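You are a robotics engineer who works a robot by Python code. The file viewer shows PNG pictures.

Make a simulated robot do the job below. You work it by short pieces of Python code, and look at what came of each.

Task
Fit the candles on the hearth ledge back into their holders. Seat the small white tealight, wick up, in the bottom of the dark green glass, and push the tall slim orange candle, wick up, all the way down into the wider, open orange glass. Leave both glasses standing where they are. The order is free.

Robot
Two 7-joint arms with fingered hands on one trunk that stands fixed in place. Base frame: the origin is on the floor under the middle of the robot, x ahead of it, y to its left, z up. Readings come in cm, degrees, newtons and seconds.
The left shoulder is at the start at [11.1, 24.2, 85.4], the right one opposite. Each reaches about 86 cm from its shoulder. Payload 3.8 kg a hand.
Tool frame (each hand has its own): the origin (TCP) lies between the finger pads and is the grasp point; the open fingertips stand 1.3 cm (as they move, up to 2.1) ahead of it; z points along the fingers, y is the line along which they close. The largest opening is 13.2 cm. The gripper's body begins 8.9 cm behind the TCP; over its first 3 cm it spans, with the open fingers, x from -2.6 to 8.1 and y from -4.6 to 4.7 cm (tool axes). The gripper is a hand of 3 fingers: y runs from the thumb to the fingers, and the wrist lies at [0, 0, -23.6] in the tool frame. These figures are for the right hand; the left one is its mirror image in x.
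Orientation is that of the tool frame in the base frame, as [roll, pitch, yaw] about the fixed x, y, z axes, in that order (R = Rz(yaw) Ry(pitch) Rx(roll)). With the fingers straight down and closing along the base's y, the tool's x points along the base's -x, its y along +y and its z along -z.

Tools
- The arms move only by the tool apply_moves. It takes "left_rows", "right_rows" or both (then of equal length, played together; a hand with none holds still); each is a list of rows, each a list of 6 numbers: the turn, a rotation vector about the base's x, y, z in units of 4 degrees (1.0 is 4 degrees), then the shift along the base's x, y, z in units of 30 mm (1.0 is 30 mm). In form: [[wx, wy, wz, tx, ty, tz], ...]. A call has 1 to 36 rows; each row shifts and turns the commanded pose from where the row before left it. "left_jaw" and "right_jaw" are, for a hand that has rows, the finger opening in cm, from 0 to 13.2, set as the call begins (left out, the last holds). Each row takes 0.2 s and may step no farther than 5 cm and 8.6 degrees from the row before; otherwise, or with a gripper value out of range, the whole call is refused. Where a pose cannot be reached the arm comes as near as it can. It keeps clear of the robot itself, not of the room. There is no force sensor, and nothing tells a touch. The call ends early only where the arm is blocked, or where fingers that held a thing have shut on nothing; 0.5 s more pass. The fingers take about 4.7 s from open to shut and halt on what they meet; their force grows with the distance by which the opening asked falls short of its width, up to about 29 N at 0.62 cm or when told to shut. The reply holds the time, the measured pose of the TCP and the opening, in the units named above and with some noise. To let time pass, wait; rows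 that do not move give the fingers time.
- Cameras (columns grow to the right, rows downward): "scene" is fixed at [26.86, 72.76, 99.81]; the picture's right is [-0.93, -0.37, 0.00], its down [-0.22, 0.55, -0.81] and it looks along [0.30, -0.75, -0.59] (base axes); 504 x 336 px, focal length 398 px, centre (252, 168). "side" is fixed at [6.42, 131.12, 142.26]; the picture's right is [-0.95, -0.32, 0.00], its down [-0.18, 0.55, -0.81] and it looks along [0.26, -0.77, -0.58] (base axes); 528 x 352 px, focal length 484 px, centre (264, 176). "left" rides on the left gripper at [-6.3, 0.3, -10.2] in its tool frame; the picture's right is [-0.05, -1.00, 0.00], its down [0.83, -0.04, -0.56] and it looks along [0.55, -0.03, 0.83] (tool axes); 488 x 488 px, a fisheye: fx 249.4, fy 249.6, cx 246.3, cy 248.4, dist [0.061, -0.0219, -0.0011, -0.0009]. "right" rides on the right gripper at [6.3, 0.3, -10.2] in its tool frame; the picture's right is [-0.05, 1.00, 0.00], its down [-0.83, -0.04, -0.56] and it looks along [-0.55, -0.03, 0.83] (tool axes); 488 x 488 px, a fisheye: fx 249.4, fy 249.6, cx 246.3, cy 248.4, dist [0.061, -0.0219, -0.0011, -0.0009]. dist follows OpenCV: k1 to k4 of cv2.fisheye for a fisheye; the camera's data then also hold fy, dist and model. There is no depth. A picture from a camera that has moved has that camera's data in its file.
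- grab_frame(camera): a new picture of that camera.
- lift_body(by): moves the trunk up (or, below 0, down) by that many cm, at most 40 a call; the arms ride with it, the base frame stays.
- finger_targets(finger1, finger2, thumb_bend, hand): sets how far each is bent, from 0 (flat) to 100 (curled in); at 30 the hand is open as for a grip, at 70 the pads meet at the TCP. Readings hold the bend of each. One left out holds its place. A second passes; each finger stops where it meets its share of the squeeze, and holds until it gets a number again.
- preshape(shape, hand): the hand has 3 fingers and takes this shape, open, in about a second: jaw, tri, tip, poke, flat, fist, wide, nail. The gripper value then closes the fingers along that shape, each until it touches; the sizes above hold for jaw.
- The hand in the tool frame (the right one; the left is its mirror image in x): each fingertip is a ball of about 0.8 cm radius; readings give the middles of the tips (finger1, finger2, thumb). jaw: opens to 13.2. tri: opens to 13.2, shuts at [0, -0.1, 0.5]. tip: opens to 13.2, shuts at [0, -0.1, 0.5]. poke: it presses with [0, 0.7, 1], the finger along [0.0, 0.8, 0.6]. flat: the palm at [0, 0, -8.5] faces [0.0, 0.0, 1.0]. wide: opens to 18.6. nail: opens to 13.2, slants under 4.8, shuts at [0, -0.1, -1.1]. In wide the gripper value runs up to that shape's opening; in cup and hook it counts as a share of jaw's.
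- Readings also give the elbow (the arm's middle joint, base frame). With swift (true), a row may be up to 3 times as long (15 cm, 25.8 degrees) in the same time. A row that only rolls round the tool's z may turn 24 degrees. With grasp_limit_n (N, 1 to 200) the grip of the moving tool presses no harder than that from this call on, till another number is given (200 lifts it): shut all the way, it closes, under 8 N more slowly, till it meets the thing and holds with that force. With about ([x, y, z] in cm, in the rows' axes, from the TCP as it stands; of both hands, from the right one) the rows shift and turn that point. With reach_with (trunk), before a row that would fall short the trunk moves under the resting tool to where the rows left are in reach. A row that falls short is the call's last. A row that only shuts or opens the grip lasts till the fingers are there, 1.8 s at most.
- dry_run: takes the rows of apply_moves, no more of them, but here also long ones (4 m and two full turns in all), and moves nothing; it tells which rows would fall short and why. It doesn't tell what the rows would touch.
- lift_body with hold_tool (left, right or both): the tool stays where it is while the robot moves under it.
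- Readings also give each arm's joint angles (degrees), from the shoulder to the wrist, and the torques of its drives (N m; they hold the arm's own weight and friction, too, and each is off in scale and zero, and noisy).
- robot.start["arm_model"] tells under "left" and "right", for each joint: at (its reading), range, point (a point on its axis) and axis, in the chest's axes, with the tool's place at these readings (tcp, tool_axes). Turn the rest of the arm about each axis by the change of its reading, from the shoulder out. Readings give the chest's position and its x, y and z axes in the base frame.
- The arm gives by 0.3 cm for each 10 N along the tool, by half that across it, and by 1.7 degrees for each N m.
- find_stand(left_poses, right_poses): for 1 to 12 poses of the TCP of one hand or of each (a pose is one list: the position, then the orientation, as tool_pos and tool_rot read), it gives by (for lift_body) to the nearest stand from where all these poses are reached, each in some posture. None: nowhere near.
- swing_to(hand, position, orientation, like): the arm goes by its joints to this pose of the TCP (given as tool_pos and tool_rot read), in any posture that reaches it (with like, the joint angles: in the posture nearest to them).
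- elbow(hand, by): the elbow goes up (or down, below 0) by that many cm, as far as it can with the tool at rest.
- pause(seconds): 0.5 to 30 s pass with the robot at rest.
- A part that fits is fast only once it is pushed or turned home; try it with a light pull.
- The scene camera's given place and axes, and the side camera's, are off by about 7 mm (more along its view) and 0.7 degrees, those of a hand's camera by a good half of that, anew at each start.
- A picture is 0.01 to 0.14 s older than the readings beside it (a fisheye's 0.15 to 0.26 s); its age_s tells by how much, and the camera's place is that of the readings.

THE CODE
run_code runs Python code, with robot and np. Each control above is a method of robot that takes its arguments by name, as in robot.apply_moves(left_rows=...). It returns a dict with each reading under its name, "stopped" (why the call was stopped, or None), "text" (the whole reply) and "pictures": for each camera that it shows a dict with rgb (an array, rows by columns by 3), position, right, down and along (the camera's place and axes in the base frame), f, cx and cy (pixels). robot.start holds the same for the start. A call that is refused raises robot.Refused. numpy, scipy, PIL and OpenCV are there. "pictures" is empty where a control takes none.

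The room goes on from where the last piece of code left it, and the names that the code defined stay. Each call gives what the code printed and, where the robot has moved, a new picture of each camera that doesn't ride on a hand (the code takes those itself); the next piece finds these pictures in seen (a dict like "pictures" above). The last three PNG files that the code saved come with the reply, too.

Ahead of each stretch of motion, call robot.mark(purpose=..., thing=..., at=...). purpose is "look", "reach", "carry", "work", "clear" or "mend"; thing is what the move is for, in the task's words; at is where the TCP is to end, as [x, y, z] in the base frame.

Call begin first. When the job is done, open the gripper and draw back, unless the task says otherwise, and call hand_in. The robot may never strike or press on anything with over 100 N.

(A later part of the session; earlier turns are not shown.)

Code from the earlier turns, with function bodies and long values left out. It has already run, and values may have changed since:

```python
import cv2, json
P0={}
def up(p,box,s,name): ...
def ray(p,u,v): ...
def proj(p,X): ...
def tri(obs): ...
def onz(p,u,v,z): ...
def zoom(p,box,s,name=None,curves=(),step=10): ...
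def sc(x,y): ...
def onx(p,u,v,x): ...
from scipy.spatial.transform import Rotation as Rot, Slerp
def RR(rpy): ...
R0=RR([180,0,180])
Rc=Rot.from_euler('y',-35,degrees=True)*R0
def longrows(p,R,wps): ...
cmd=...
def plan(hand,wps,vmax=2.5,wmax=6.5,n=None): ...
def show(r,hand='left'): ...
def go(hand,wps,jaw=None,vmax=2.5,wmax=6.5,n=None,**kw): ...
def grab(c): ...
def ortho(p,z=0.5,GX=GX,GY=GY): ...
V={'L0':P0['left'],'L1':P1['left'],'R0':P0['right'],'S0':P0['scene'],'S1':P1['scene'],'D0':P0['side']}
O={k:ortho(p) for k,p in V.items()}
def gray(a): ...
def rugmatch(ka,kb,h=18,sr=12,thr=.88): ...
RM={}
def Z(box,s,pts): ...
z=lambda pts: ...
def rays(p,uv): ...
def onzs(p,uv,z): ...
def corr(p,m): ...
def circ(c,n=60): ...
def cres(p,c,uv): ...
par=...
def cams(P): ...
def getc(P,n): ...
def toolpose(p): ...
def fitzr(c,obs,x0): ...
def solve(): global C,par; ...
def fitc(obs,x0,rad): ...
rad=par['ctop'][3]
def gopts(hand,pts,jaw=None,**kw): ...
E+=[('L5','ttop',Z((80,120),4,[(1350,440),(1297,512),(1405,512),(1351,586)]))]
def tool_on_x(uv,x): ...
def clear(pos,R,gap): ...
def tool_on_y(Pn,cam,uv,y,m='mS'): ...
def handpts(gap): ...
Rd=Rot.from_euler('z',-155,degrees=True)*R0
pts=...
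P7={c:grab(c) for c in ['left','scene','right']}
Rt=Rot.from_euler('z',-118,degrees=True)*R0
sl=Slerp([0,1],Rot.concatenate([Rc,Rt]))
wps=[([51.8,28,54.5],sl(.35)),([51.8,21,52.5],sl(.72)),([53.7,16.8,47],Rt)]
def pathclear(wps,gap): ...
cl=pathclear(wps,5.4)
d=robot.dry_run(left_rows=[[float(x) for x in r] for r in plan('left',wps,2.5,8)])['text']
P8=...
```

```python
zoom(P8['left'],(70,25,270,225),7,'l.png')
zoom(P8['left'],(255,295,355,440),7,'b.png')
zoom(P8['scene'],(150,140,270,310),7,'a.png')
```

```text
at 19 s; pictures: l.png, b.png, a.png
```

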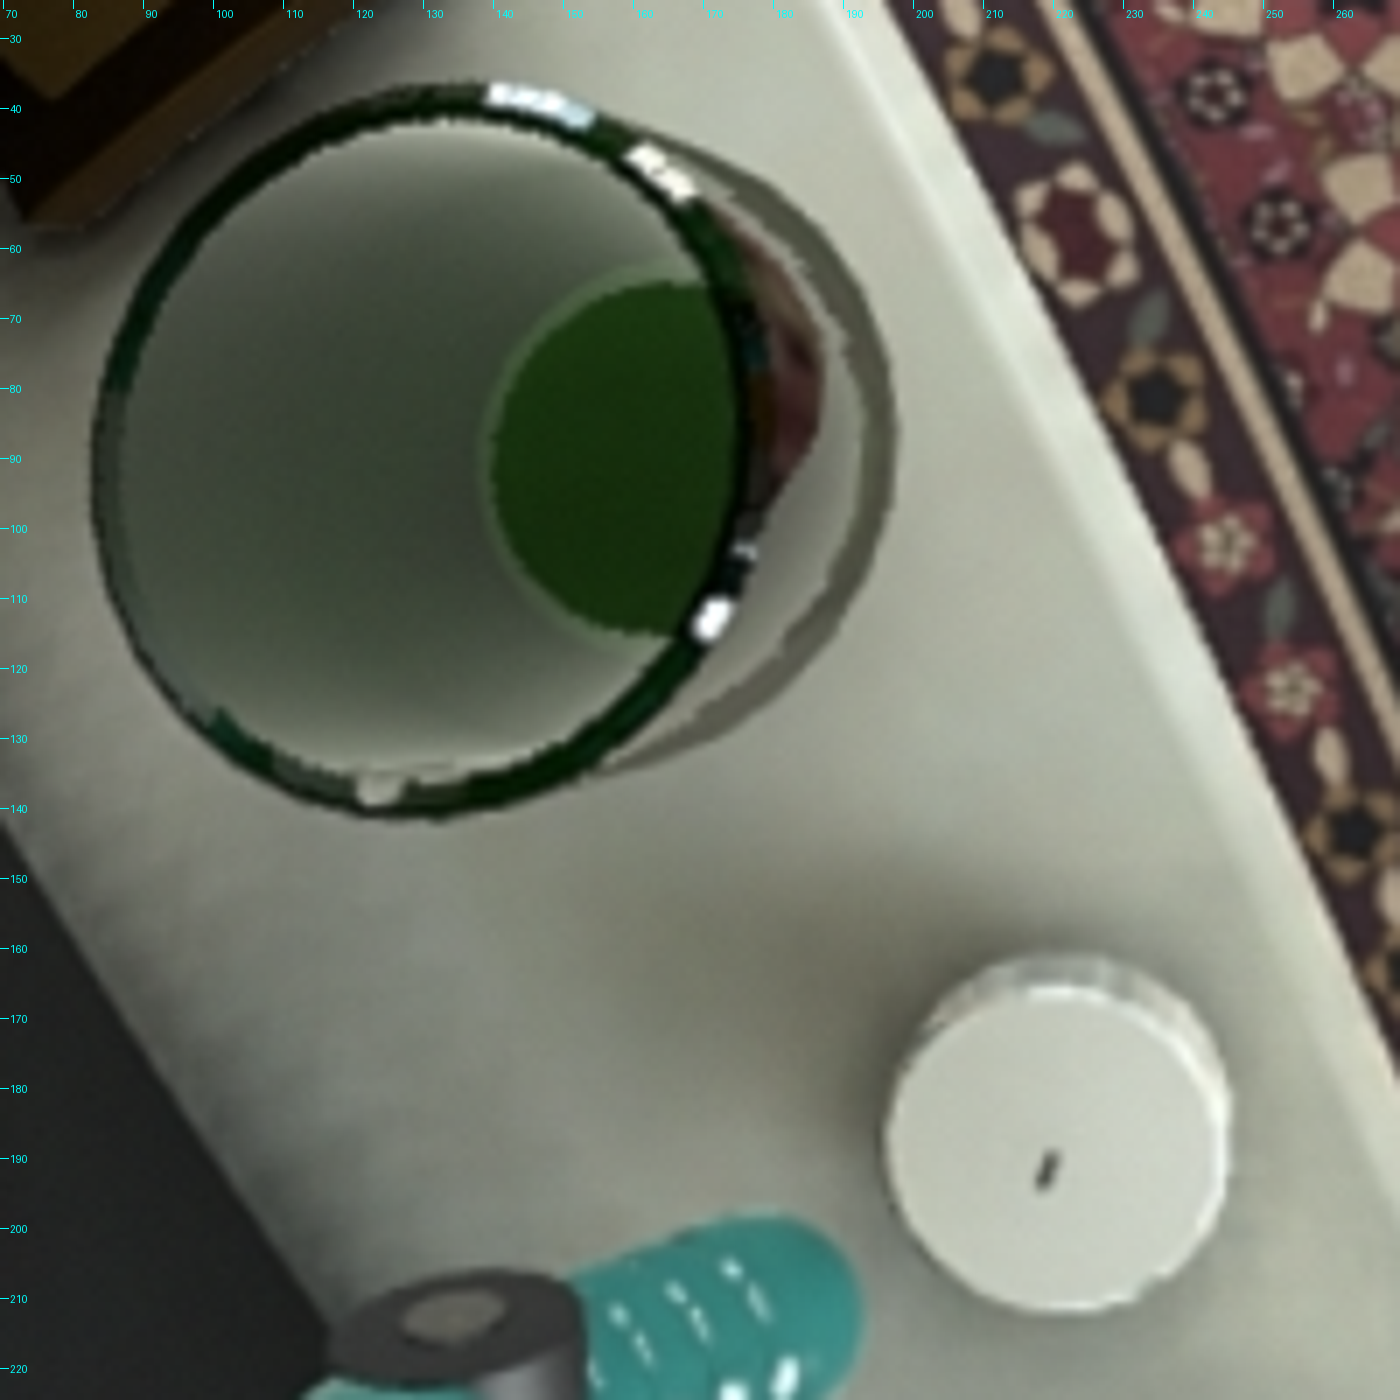

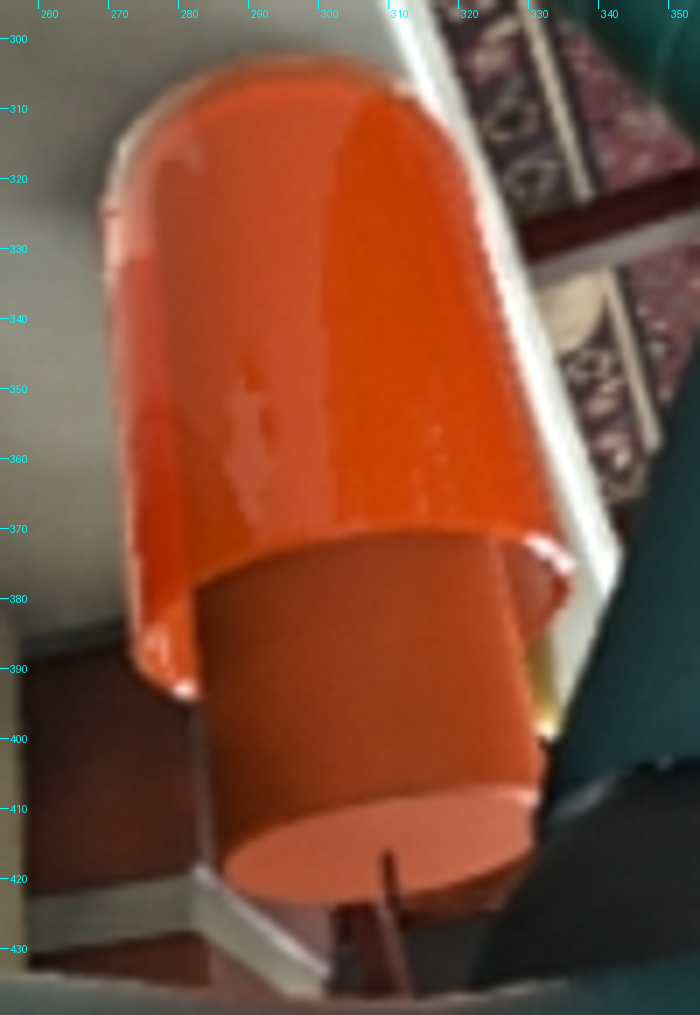

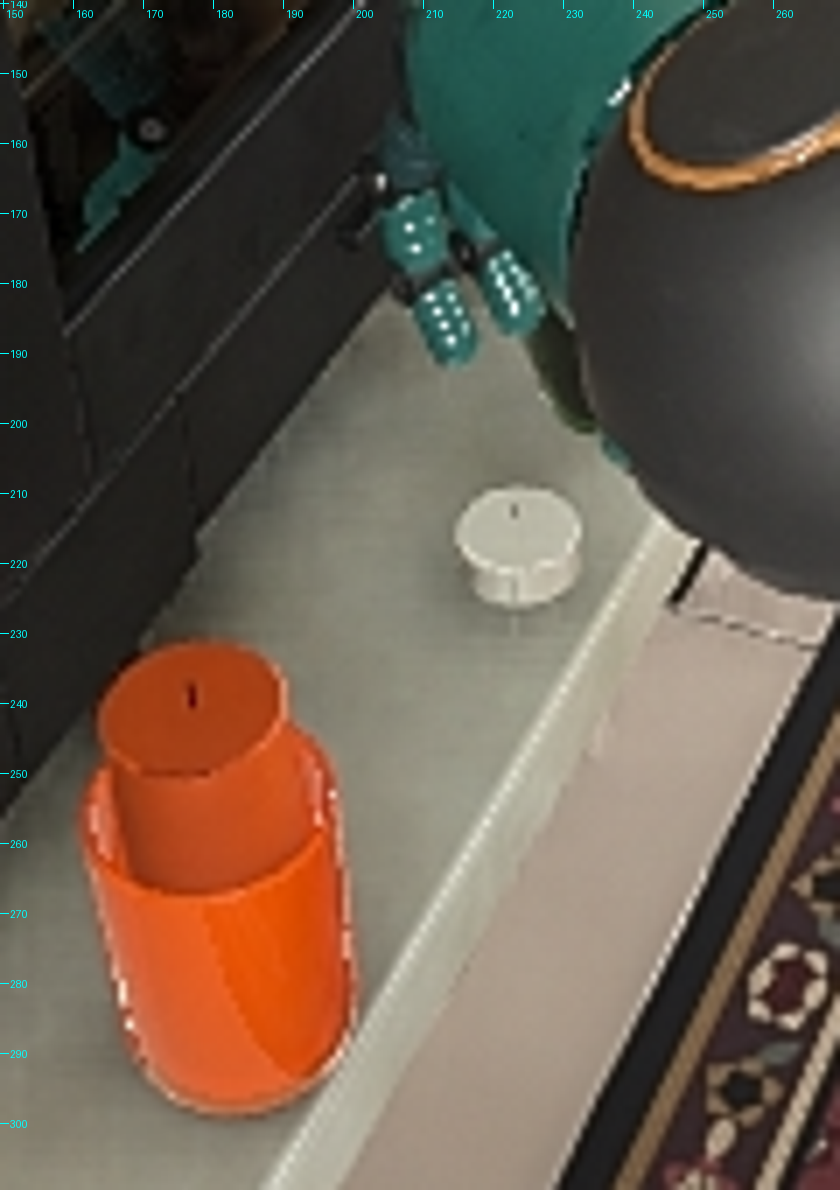

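```python
V['L8']=P8['left'];O['L8']=ortho(V['L8']);RM['L0','L8']=rugmatch('L0','L8');print(len(RM['L0','L8']))
z=lambda pts:Z((70,25),7,pts)
par['c2']=np.array([55.2,34.5,49.9,2.16])
E+=[('L8','grim',z([(455,81),(90,475),(425,822),(773,410),(185,195),(190,720),(690,690),(700,185)])),
    ('L8','ttop',z([(1060,985),(886,1145),(1229,1150),(1065,1314),(940,1265),(1180,1265)])),
    ('L8','orim',Z((255,295),7,[(132,660),(575,575),(175,697)])),
    ('L8','c2',Z((255,295),7,[(223,868),(370,796),(480,785),(330,903),(480,872)])),
    ('S0','c2',Z((150,140),7,[(200,638),(98,718),(289,700),(180,778)]))]
def toolw(P,k,X):
    # a tool-frame point in the base frame, with the view's own pose correction
    tp,tr=toolpose(corr(V[k],P['v'+k])) if False else (None,None)
    p=corr(V[k],P['v'+k]);A=np.array([p[a] for a in('right','down','along')]).T
    Rm=A@MT; return p['position']+Rm@(np.array(X)-[-6.3,.3,-10.2])
MT=np.array([P0['left'][k] for k in('right','down','along')])@RR([180,0,180]).as_matrix()
def tips(P,C):
    r=[]
    for X,uv in[((-1.2,3.34,.5),(178.8,211.9)),((1.2,3.34,.5),(181.8,251.8)),((0,-3.41,.44),(309.5,238.8))]:
        r.append((proj(C['L8'],toolw(P,'L8',X))[0]-uv)/1.8)
    for X,uv in[((1.2,3.34,.5),(213.8,187.8)),((-1.2,3.34,.5),(223.4,183.8))]:
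        r.append((proj(C['S0'],toolw(P,'L8',X))[0]-uv)/.6)
    return np.concatenate(r)
extra=[tips]
solve();print(tips(par,C).round(1),par['vL8'].round(2))
for k,n,uv in E[-5:]: print(k,n,cres(C[k],getc(par,n),uv).round(1))
g=par['grim']
print('mouth r',np.linalg.norm(onzs(C['L8'],z([(450,119),(122,475),(430,783),(736,410)]),g[2])[:,:2]-g[:2],axis=1).round(2))
print('green floor',fitzr(g,[('R0',Z((300,140),7,[(218,215),(205,250),(178,274),(145,282)])),('L8',z([(660,281),(491,465),(660,635),(545,335),(540,585)]))],[39,2]))
print('tea bottom',fitzr(par['ttop'],[('L8',z([(1070,951),(980,975),(1160,980)])),('S0',Z((150,140),7,[(520,605),(485,595),(560,592)])),('L5',Z((80,120),4,[(1262,512)]))],[38,1.9]))
```

```text
54
mL [ 0.07 -0.07 -0.14 -0.12  0.09  0.01] +- [0.04 0.04 0.08 0.06 0.07 0.11]
mR [-0.24  0.07 -0.11 -0.46  0.11  0.06] +- [0.1  0.1  0.12 0.1  0.1  0.12]
mS [-0.04  0.22  0.74 -0.75  0.2   0.46] +- [0.16 0.13 0.22 0.07 0.11 0.1 ]
mD [ 0.13 -0.06  0.12  0.21  0.47 -0.11] +- [0.5  0.48 0.99 0.19 0.23 0.49]
rug [0.23] +- [0.19]
ctop [59.26 23.9  49.55  2.16] +- [0.05 0.05 0.1  0.01]
cbot [38.15] +- [0.12]
ttop [55.59 16.34 39.54  1.9 ] +- [0.05 0.05 0.1  0.01]
grim [56.08  7.82 44.55  2.8 ] +- [0.06 0.06 0.1  0.01]
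orim [55.27 34.34 46.69  3.09] +- [0.05 0.06 0.1  0.02]
c2 [55.24 34.38 49.96  2.21] +- [0.07 0.08 0.09 0.03]
rms 0.8770464533164778
[-1.4 -0.1 -0.7  0.3  0.3  0.4  0.1  0.8 -0.6 -0.7] [ 0.05 -0.    0.01  0.03  0.33 -0.79]
L8 grim [-0.3 -0.1  0.1 -0.9  1.8 -0.6  0.8  0.6]
L8 ttop [-0.1 -0.5 -0.3  0.3 -0.2 -0.3]
L8 orim [ 0.6 -0.2  0.3]
L8 c2 [-0.3  0.1  0.2  0.4 -0.2]
S0 c2 [ 0.3  0.4 -0.1 -0.1]
mouth r [2.49 2.49 2.5  2.49]
green floor (array([38.45,  1.89]), array([ 0.2, -0.1, -0.1, -0. , -0.1,  0.1,  0.1, -0. , -0. ]))
tea bottom (array([38.08,  1.89]), array([ 0. , -0.1,  0. , -0.3, -0.7, -0.4,  0.7]))
at 19 s; pictures: none, as the robot has not moved
```

```python
for i in range(3):
    q=grab('left');print(toolpose(q),q['age_s'],P8['left']['age_s'])
    A=cv2.cvtColor(np.asarray(P8['left']['rgb']).astype('uint8'),cv2.COLOR_RGB2GRAY);B=cv2.cvtColor(np.asarray(q['rgb']).astype('uint8'),cv2.COLOR_RGB2GRAY)
    p0=np.float32([[282,58],[308,122],[220,190],[410,30],[138,13],[280,392],[80,257]]).reshape(-1,1,2)
    p1,_,_=cv2.calcOpticalFlowPyrLK(A,B,p0,None,winSize=(25,25));print((p1-p0).reshape(-1,2).round(1).tolist())
```

```text
(array([53.92, 16.92, 47.15]), array([ 1.7989e+02, -1.0000e-01,  6.1940e+01])) 0.198 0.198
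[[-0.0, -0.0], [-0.0, -0.0], [-0.0, 0.0], [-0.0, -0.0], [-0.0, -0.0], [0.0, -0.0], [-0.0, -0.0]]
(array([53.92, 16.92, 47.15]), array([ 1.7989e+02, -1.0000e-01,  6.1940e+01])) 0.198 0.198
[[0.10000000149011612, -0.0], [0.10000000149011612, 0.0], [0.10000000149011612, -0.0], [0.10000000149011612, 0.0], [0.30000001192092896, 0.10000000149011612], [0.0, -0.0], [0.0, 0.0]]
(array([53.92, 16.92, 47.15]), array([ 1.7989e+02, -1.0000e-01,  6.1940e+01])) 0.198 0.198
[[0.0, -0.0], [0.0, -0.0], [0.0, 0.0], [0.0, 0.0], [0.10000000149011612, 0.0], [0.0, -0.0], [0.0, 0.0]]
at 19 s; pictures: none, as the robot has not moved
```

```python
robot.mark(purpose='reach',thing='small white tealight',at=[55.4,16.3,39.55])
pts=[([53.85,16.75,46.4],Rt),([54.25,16.65,45.1],Rt),([54.7,16.5,43.6],Rt),([55.15,16.38,42.2],Rt),([55.38,16.3,41.1],Rt),([55.38,16.3,40.3],Rt),([55.38,16.3,39.8],Rt),([55.38,16.3,39.58],Rt),([55.38,16.3,39.55],Rt)]
r=gopts('left',pts,jaw=4.7)
P9={c:grab(c) for c in ['left','scene','right']}
print(toolpose(P9['left']))
zoom(corr(P9['left'],par['mL']),(60,0,400,340),4,'l.png',curves=[circ(par[k]) for k in('ttop','grim','orim')],step=20)
zoom(P9['scene'],(170,160,270,260),8,'a.png')
```

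```text
stopped None t 21.0
  tool_pos [55.4, 16.17, 39.67]
  tool_rot [179.8, 0.0, 62.1]
  finger_gap 4.69
  bend [56.0, 56.0, 56.0]
  fingertips [[-1.2, 3.11, 0.47], [1.18, 3.08, 0.44], [0.0, -3.2, 0.4]]
  joint angles [83.9, 49.3, -58.5, 87.4, 60.6, -80.2, 26.7]
  joint torques [12.48, 4.02, 4.89, 2.81, -0.17, 0.17, 0.0]
  elbow [36.58, 38.48, 69.89]
  chest [8.5, 0.06, 87.24]
(array([55.57, 16.28, 39.64]), array([ 1.7999e+02, -1.7000e-01,  6.2130e+01]))
at 21 s; pictures: scene, side, l.png, a.png
```

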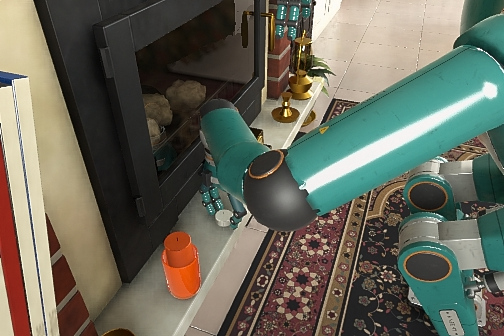

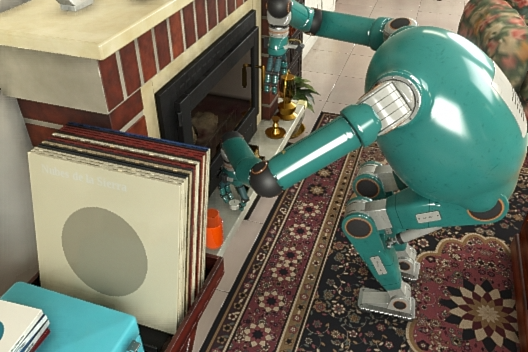

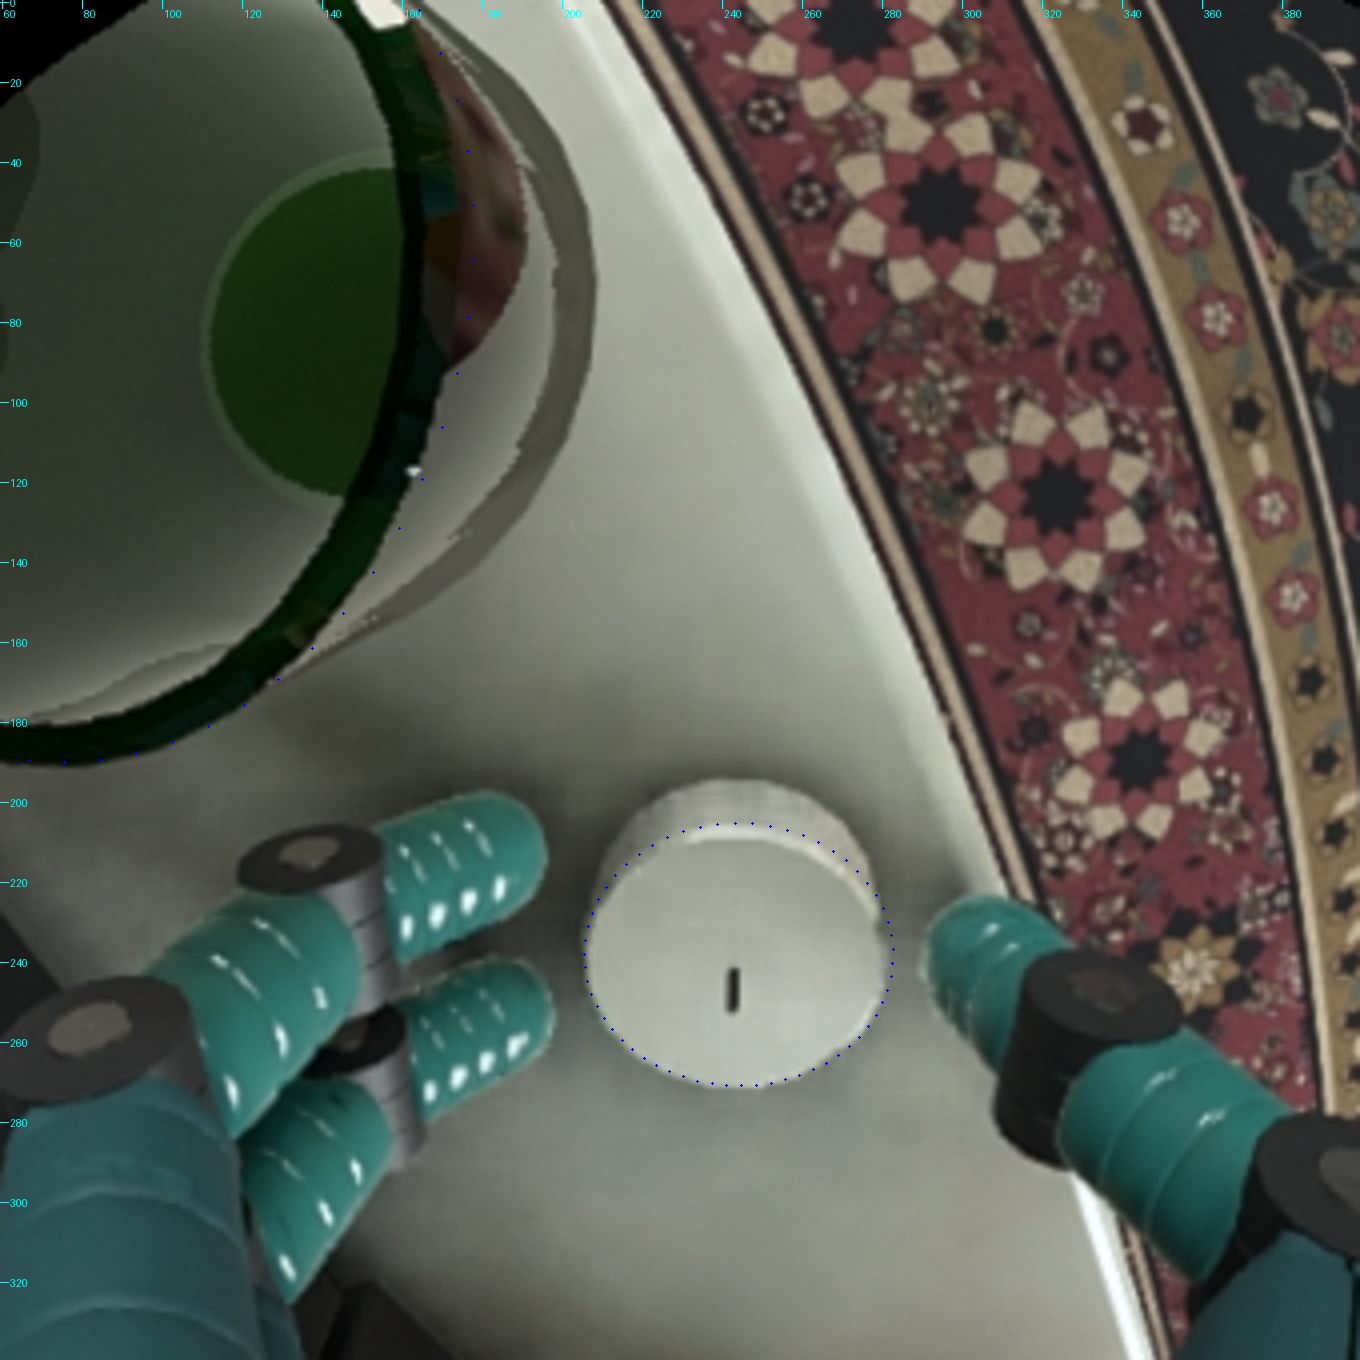

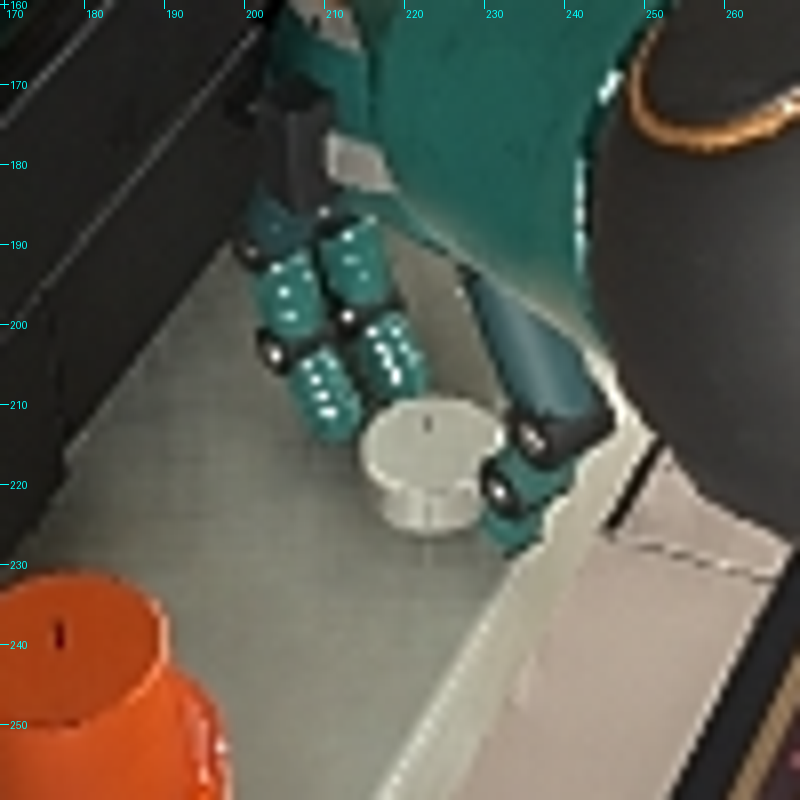

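```python
V['L9']=P9['left'];O['L9']=ortho(V['L9']);RM['L0','L9']=rugmatch('L0','L9');print(len(RM['L0','L9']))
z=lambda pts:Z((60,0),4,pts)
E+=[('L9','ttop',z([(740,824),(585,958),(891,958),(738,1089),(630,1050),(848,1050)])),('L9','grim',z([(70,767),(230,715),(370,562),(463,240),(420,35)]))]
solve();print(par['vL9'].round(2),par['vL8'].round(2))
def totool(k,X):
    o=toolw(par,k,[0,0,0]);A=np.array([toolw(par,k,e)-o for e in np.eye(3)]);return (A@(np.array(X)-o)).round(2)
print(totool('L9',par['ttop'][:3]),toolw(par,'L9',[0,0,0]))
print('tea bottom',fitzr(par['ttop'],[('L9',z([(735,778),(660,800),(815,802)])),('S0',Z((150,140),7,[(520,605),(485,595),(560,592)])),('L5',Z((80,120),4,[(1262,512)]))],[38,1.9]))
print('floor',fitzr(par['grim'],[('L9',z([(375,167),(210,345),(330,495)])),('L8',Z((70,25),7,[(660,281),(491,465),(660,635),(545,335),(540,585)]))],[39,2]))
print('floor ring',fitzr(par['grim'],[('L9',z([(375,148),(201,345),(325,510)])),('L8',Z((70,25),7,[(660,262),(478,465),(650,652)]))],[39,2]))
```

```text
39
mL [ 0.08 -0.07 -0.13 -0.13  0.08 -0.01] +- [0.04 0.04 0.08 0.05 0.06 0.11]
mR [-0.23  0.09 -0.11 -0.45  0.12  0.03] +- [0.1  0.1  0.12 0.1  0.09 0.12]
mS [-0.02  0.2   0.78 -0.75  0.19  0.44] +- [0.15 0.13 0.21 0.07 0.11 0.09]
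mD [ 0.14 -0.06  0.12  0.22  0.47 -0.11] +- [0.5  0.48 0.99 0.18 0.23 0.49]
rug [0.27] +- [0.17]
ctop [59.26 23.9  49.57  2.16] +- [0.05 0.04 0.1  0.01]
cbot [38.18] +- [0.12]
ttop [55.59 16.34 39.56  1.89] +- [0.05 0.04 0.09 0.01]
grim [56.09  7.83 44.58  2.79] +- [0.05 0.05 0.09 0.01]
orim [55.26 34.33 46.7   3.09] +- [0.05 0.05 0.1  0.02]
c2 [55.24 34.36 49.97  2.21] +- [0.06 0.08 0.09 0.03]
rms 0.8508826848648923
[ 0.02 -0.02  0.03 -0.03 -0.07  0.04] [ 0.03  0.01  0.01  0.05  0.36 -0.8 ]
[ 0.05 -0.02  0.04] [55.58015564 16.28718713 39.60667479]
tea bottom (array([38.05,  1.85]), array([ 0.3,  0.1, -0.4, -0.3, -0.7, -0.4,  0.7]))
floor (array([38.43,  1.89]), array([-0.6, -0.1,  0.5, -0. ,  0.3,  0.1,  0.1,  0.1]))
floor ring (array([38.21,  2.13]), array([ 0. , -0.2,  0.3, -0.1,  0.3, -0.4]))
at 21 s; pictures: none, as the robot has not moved
```

```python
r=robot.apply_moves(left_rows=[[0]*6],left_jaw=0,grasp_limit_n=6); show(r)
P10={c:grab(c) for c in ['left','scene']}
print(toolpose(P10['left']))
zoom(corr(P10['left'],par['mL']),(140,170,350,310),6,'l.png',curves=[circ(par['ttop'])],step=20)
zoom(P10['scene'],(170,160,270,260),8,'a.png')
```

```text
stopped None t 22.5
  tool_pos [55.41, 16.16, 39.69]
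  tool_rot [179.8, 0.0, 62.1]
  finger_gap 3.1
  bend [60.0, 60.0, 61.0]
  fingertips [[-1.2, 2.4, 0.47], [1.23, 2.51, 0.48], [0.01, -2.35, 0.4]]
  joint angles [83.9, 49.3, -58.5, 87.4, 60.6, -80.2, 26.7]
  joint torques [12.52, 4.35, 4.87, 2.87, -0.16, 0.14, 0.0]
  elbow [36.58, 38.48, 69.89]
  chest [8.5, 0.06, 87.24]
(array([55.58, 16.27, 39.65]), array([ 1.7997e+02, -1.7000e-01,  6.2130e+01]))
at 23 s; pictures: scene, side, l.png, a.png
```

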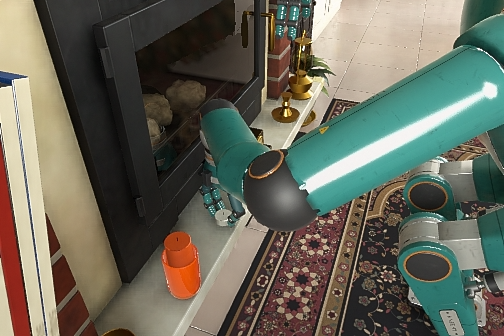

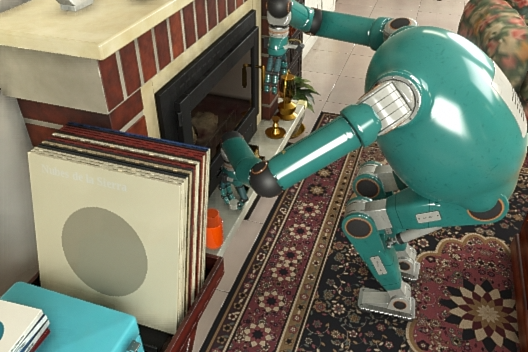

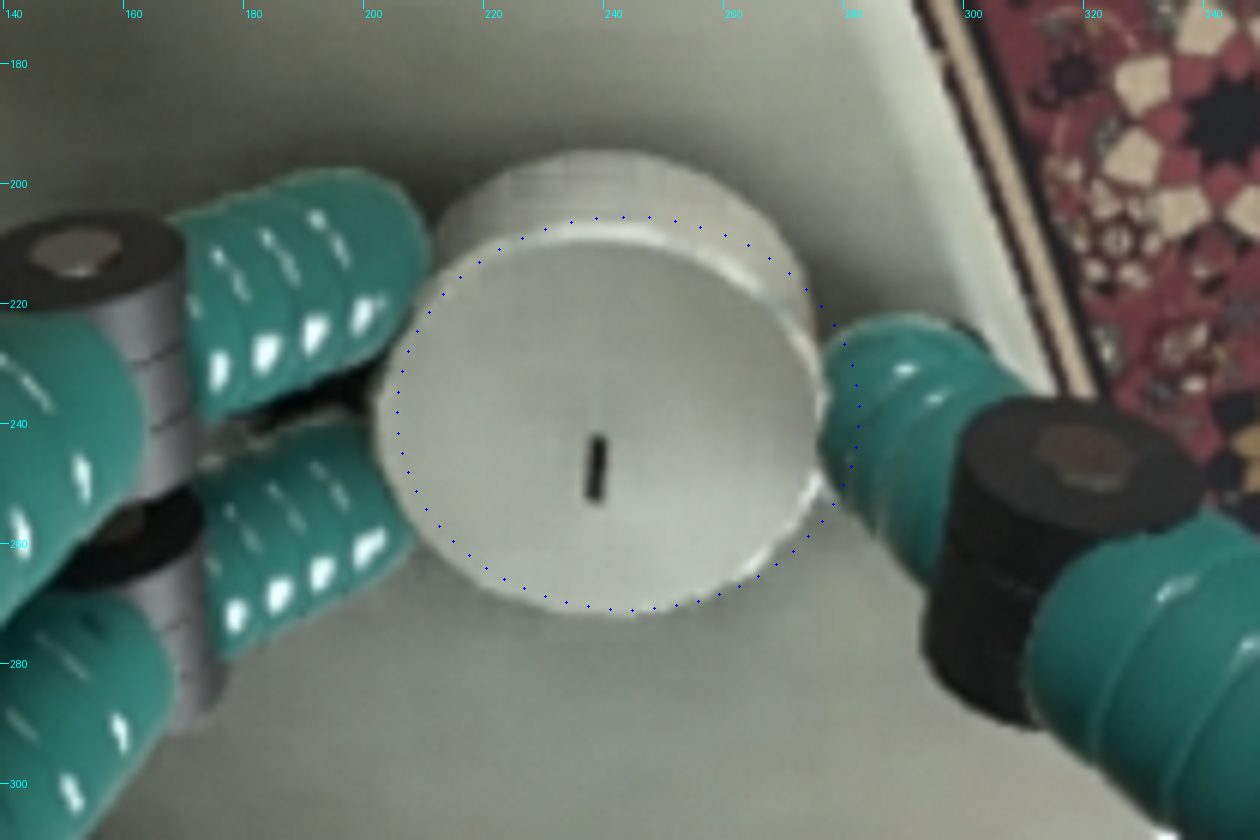

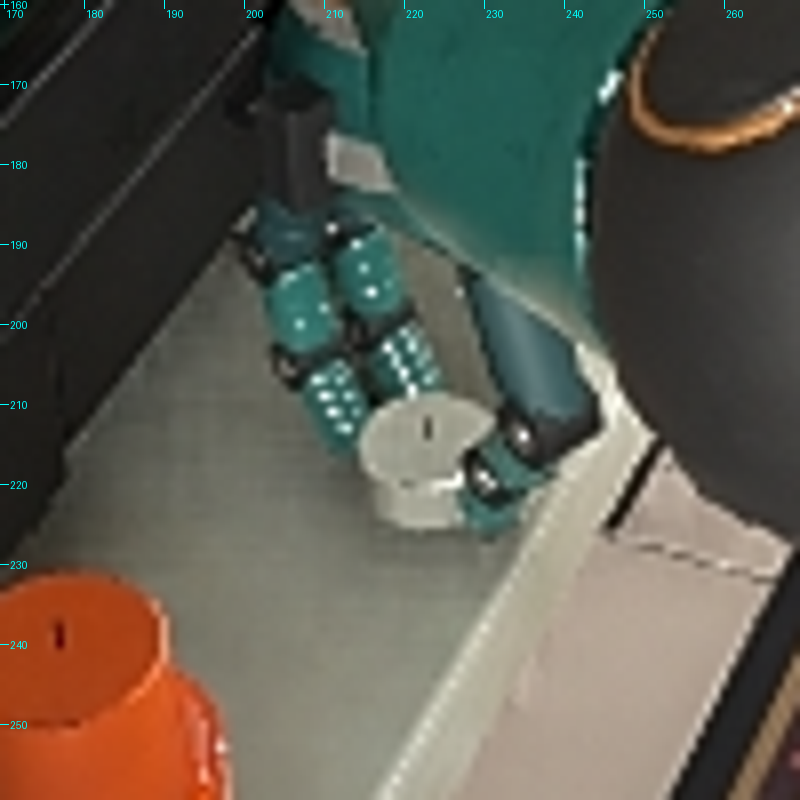

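```python
Y=lambda a:Rot.from_euler('z',a,degrees=True)*R0
Rd=Y(-156)
wps=[([55.3,16.3,41.2],Rt),([54.8,16.2,44.5],Y(-120)),([54.8,14.8,47.2],Y(-130)),([55.3,11,47.8],Y(-146)),([55.85,8.03,47.1],Rd)]
p,R=cmd['left'];pts=[]
for row in plan('left',wps,1.5,6):
    R=Rot.from_rotvec(np.array(row[:3])*4,degrees=True)*R;p=p+np.array(row[3:])*3;pts.append((p,R))
cl=np.array([clear(p,R,3.3) for p,R in pts]);print(cl.T)
if cl.min()>.9:
    robot.mark(purpose='carry',thing='small white tealight',at=[55.85,8.03,47.1])
    r=gopts('left',pts+[pts[-1]])
    P11={c:grab(c) for c in ['left','scene','right','side']}
    print(toolpose(P11['left']))
    zoom(corr(P11['left'],par['mL']),(140,130,350,310),6,'l.png',curves=[circ(par['grim'])],step=20)
    zoom(P11['right'],(270,130,400,250),8,'r.png')
```

```text
[[1.71 1.73 1.67 1.72 1.75 1.55 1.67 1.5  1.71 1.8  1.49 1.27 1.17]
 [0.9  0.95 1.15 1.37 1.55 1.68 1.83 1.89 1.99 2.1  2.13 2.16 2.18]]
at 23 s; pictures: none, as the robot has not moved
```

```python
robot.mark(purpose='carry',thing='small white tealight',at=[55.85,8.03,47.1])
r=gopts('left',pts+[pts[-1]])
P11={c:grab(c) for c in ['left','scene','right','side']}
print(toolpose(P11['left']))
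zoom(corr(P11['left'],par['mL']),(140,130,350,310),6,'l.png',curves=[circ(par['grim'])],step=20)
zoom(P11['right'],(270,130,400,250),8,'r.png')
```

```text
stopped None t 25.5
  tool_pos [56.0, 7.93, 47.07]
  tool_rot [-180.0, 0.2, 24.0]
  finger_gap 3.13
  bend [61.0, 60.0, 61.0]
  fingertips [[-1.2, 2.4, 0.47], [1.23, 2.51, 0.48], [0.01, -2.35, 0.4]]
  joint angles [96.2, 43.3, -62.5, 88.8, 66.2, -87.7, -1.6]
  joint torques [14.74, 3.21, 5.29, 2.7, -0.22, 0.08, 0.06]
  elbow [40.85, 33.31, 72.84]
  chest [8.51, 0.05, 87.22]
(array([56.08,  7.95, 47.06]), array([-1.7999e+02,  6.0000e-02,  2.4130e+01]))
at 26 s; pictures: scene, side, l.png, r.png
```

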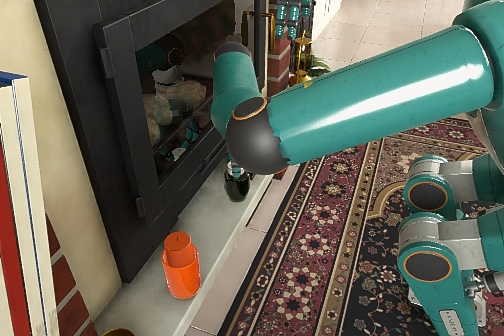

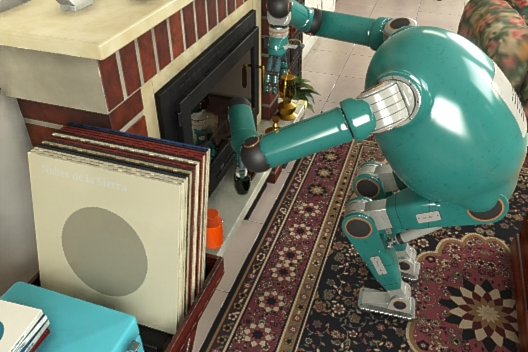

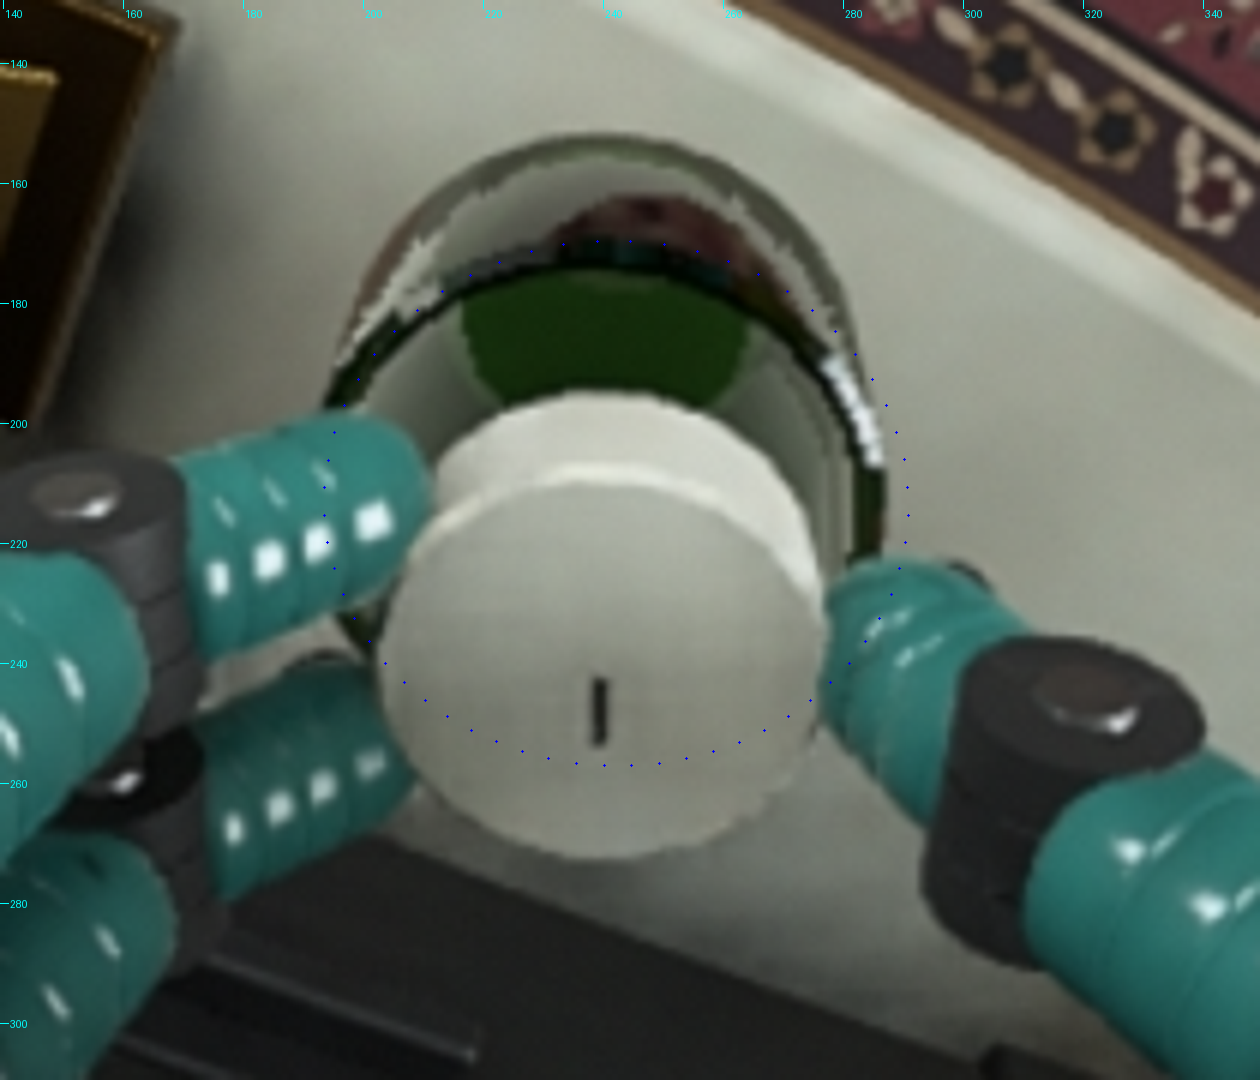

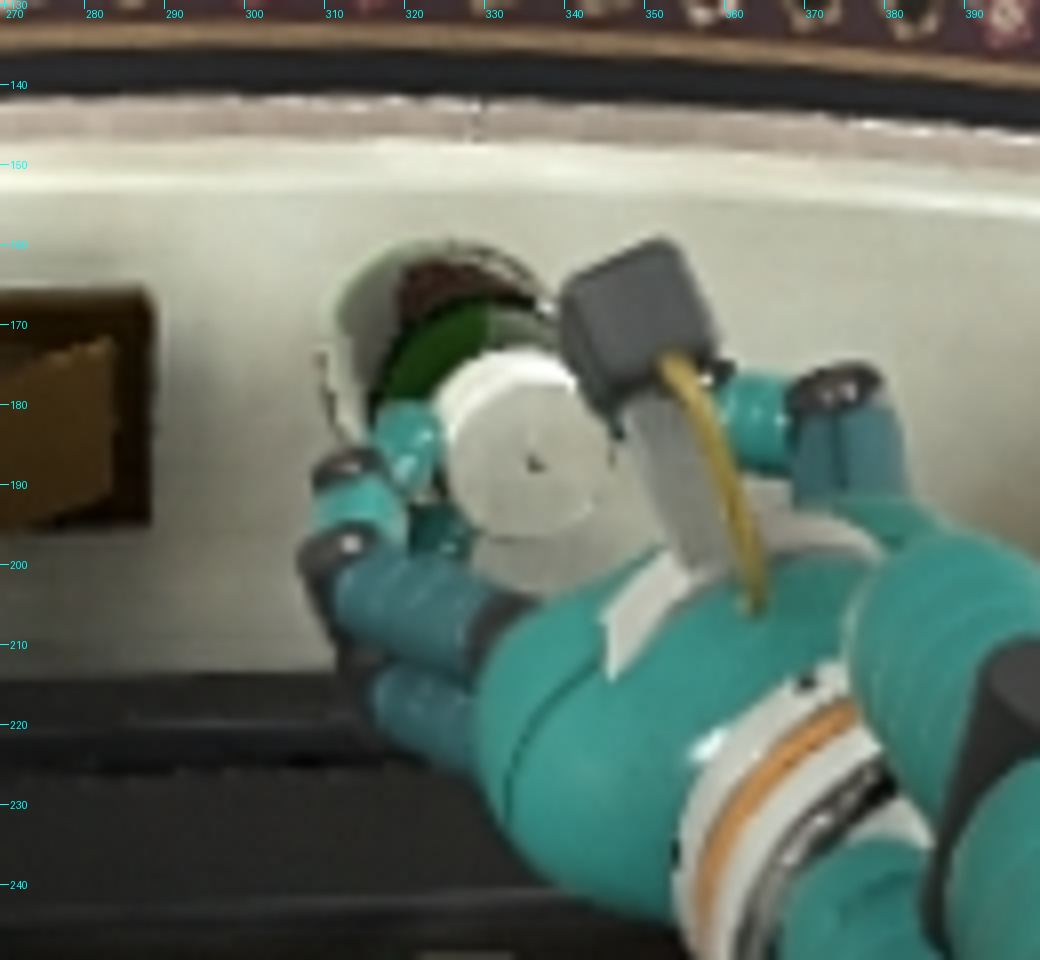

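```python
z=lambda pts:Z((140,130),6,pts)
V['La']=P11['left'];O['La']=ortho(V['La']);RM['L0','La']=rugmatch('L0','La');print(len(RM['L0','La']))
V['Ra']=P11['right'];O['Ra']=ortho(V['Ra']);RM['R0','Ra']=rugmatch('R0','Ra')[::3]
par['t2']=np.array([56.1,7.8,47.,1.89])
E+=[('La','grim',z([(610,236),(887,505),(324,405),(336,622),(375,335)])),
    ('La','t2',z([(605,462),(373,660),(826,660),(605,858),(440,800),(765,798)])),
    ('Ra','t2',Z((270,130),8,[(449,465),(612,460),(530,540),(530,382)]))]
def mouth(P,C):
    g=P['grim'];return np.r_[cres(C['La'],np.r_[g[:3],g[3]-.3],z([(600,270),(851,510),(362,402),(455,305),(760,318)])),
      cres(C['La'],np.r_[g[:2],38.43,1.89],z([(462,320),(748,330),(485,385),(728,385)]))]/.4
extra=[tips,mouth]
solve();print(mouth(par,C).round(1),par['vLa'].round(2))
print('glass - tealight',(par['grim']-par['t2'])[:3].round(2),'tea in tool',totool('La',par['t2'][:3]),'rim in tool',totool('La',par['grim'][:3]))
zoom(C['La'],(140,130,350,310),6,'l.png',curves=[circ(par['grim']),circ(par['t2']),circ(par['t2']-[0,0,1.47,.02])],step=20)
zoom(P11['scene'],(205,150,265,210),12,'a.png')
```

```text
40
mL [ 0.1  -0.09 -0.13 -0.16  0.1  -0.01] +- [0.03 0.03 0.06 0.05 0.06 0.1 ]
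mR [-0.29  0.06 -0.16 -0.47  0.1   0.06] +- [0.09 0.09 0.11 0.09 0.08 0.11]
mS [-0.06  0.21  0.76 -0.74  0.23  0.44] +- [0.15 0.12 0.21 0.07 0.1  0.09]
mD [ 0.14 -0.06  0.12  0.23  0.48 -0.11] +- [0.5  0.48 0.99 0.18 0.23 0.49]
rug [0.25] +- [0.14]
ctop [59.26 23.87 49.55  2.16] +- [0.04 0.04 0.08 0.01]
cbot [38.14] +- [0.1]
ttop [55.58 16.3  39.54  1.89] +- [0.04 0.04 0.07 0.01]
grim [56.08  7.79 44.56  2.79] +- [0.05 0.05 0.07 0.01]
orim [55.26 34.31 46.68  3.09] +- [0.05 0.05 0.08 0.02]
c2 [55.24 34.34 49.95  2.21] +- [0.06 0.08 0.07 0.03]
t2 [56.13  7.93 47.13  1.85] +- [0.14 0.08 0.24 0.04]
rms 0.8175689757874529
[-0.1 -2.3 -1.   0.1  2.   0.7 -0.8  0.8 -0.1] [ 0.13 -0.01  0.03 -0.07  0.11 -0.27]
glass - tealight [-0.05 -0.13 -2.57] tea in tool [ 0.02  0.18 -0.1 ] rim in tool [-0.08  0.28  2.48]
at 26 s; pictures: l.png, a.png
```

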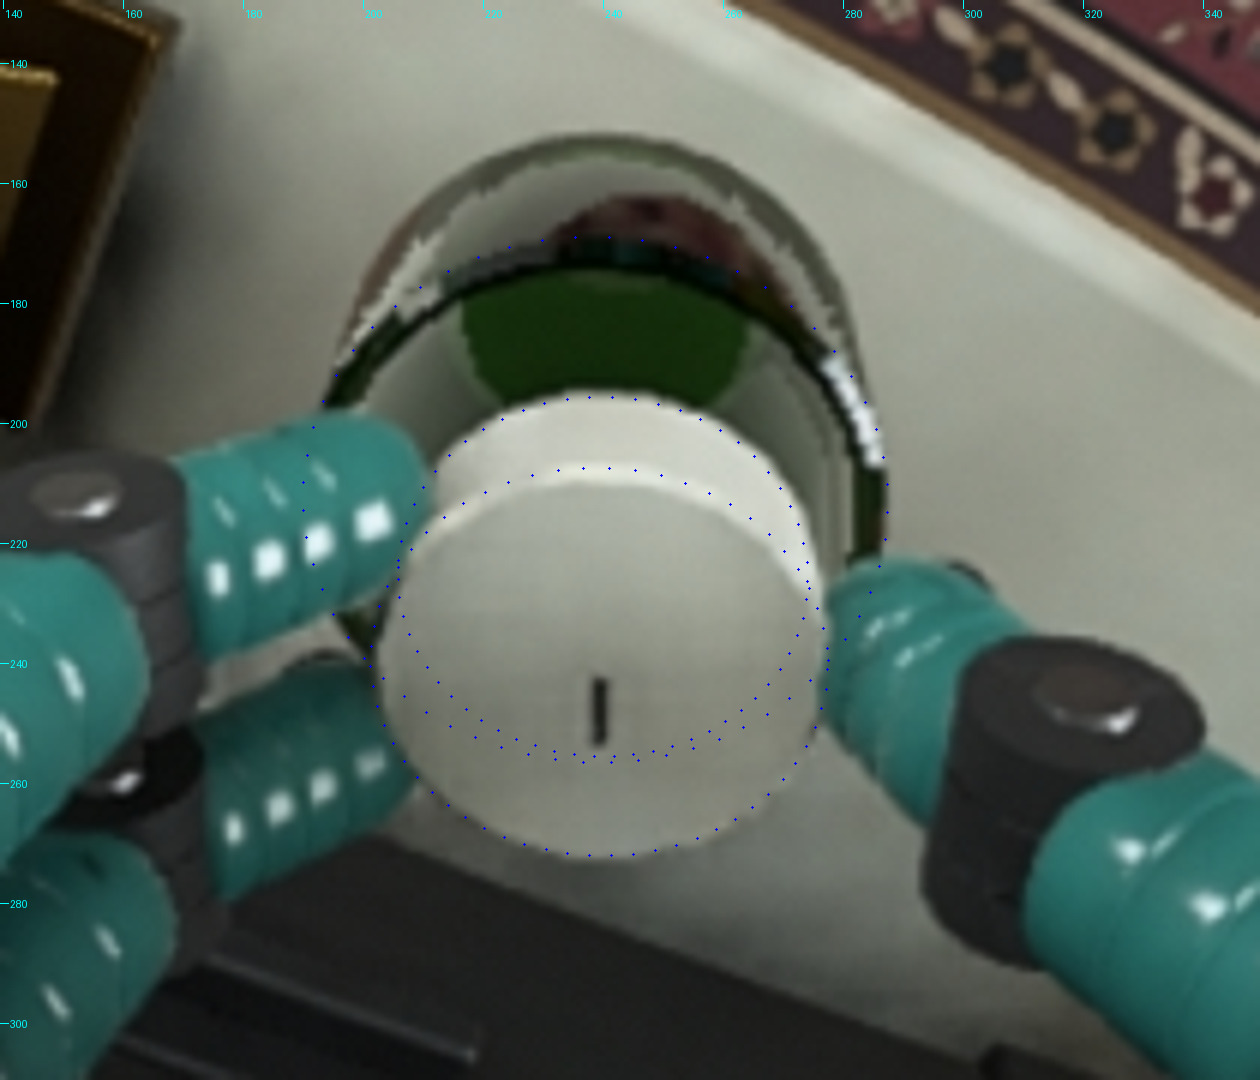

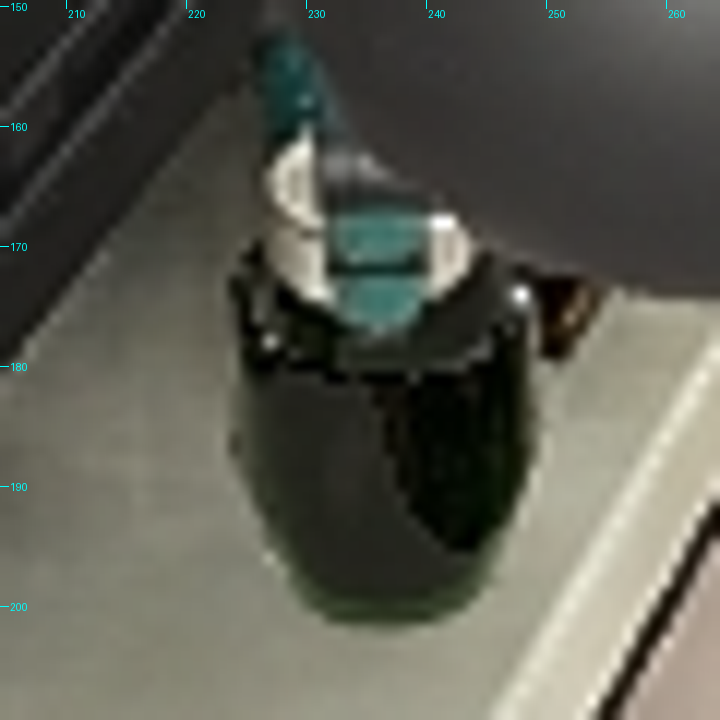

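```python
robot.mark(purpose='carry',thing='small white tealight',at=[55.77,7.89,46.05])
r=gopts('left',[([55.8,7.94,46.7],Rd),([55.77,7.89,46.3],Rd),([55.77,7.89,46.07],Rd),([55.77,7.89,46.05],Rd)])
P12={c:grab(c) for c in ['left','scene','right']}
print(toolpose(P12['left']))
zoom(corr(P12['left'],par['mL']+par['vLa']),(140,130,350,310),6,'l.png',curves=[circ(par['grim'])],step=20)
zoom(P12['scene'],(205,150,265,210),12,'a.png')
zoom(P12['right'],(295,145,375,215),12,'r.png')
```

```text
stopped None t 26.4
  tool_pos [55.86, 7.84, 46.11]
  tool_rot [-180.0, 0.1, 24.1]
  finger_gap 3.13
  bend [61.0, 60.0, 61.0]
  fingertips [[-1.2, 2.4, 0.47], [1.23, 2.51, 0.48], [0.01, -2.35, 0.4]]
  joint angles [95.5, 42.8, -62.9, 88.1, 65.4, -86.8, -1.7]
  joint torques [13.99, 2.57, 5.09, 2.58, -0.2, 0.19, 0.03]
  elbow [40.54, 33.69, 72.62]
  chest [8.51, 0.06, 87.22]
(array([55.94,  7.76, 46.06]), array([1.7996e+02, 1.3000e-01, 2.4060e+01]))
at 26 s; pictures: scene, side, l.png, a.png, r.png
```

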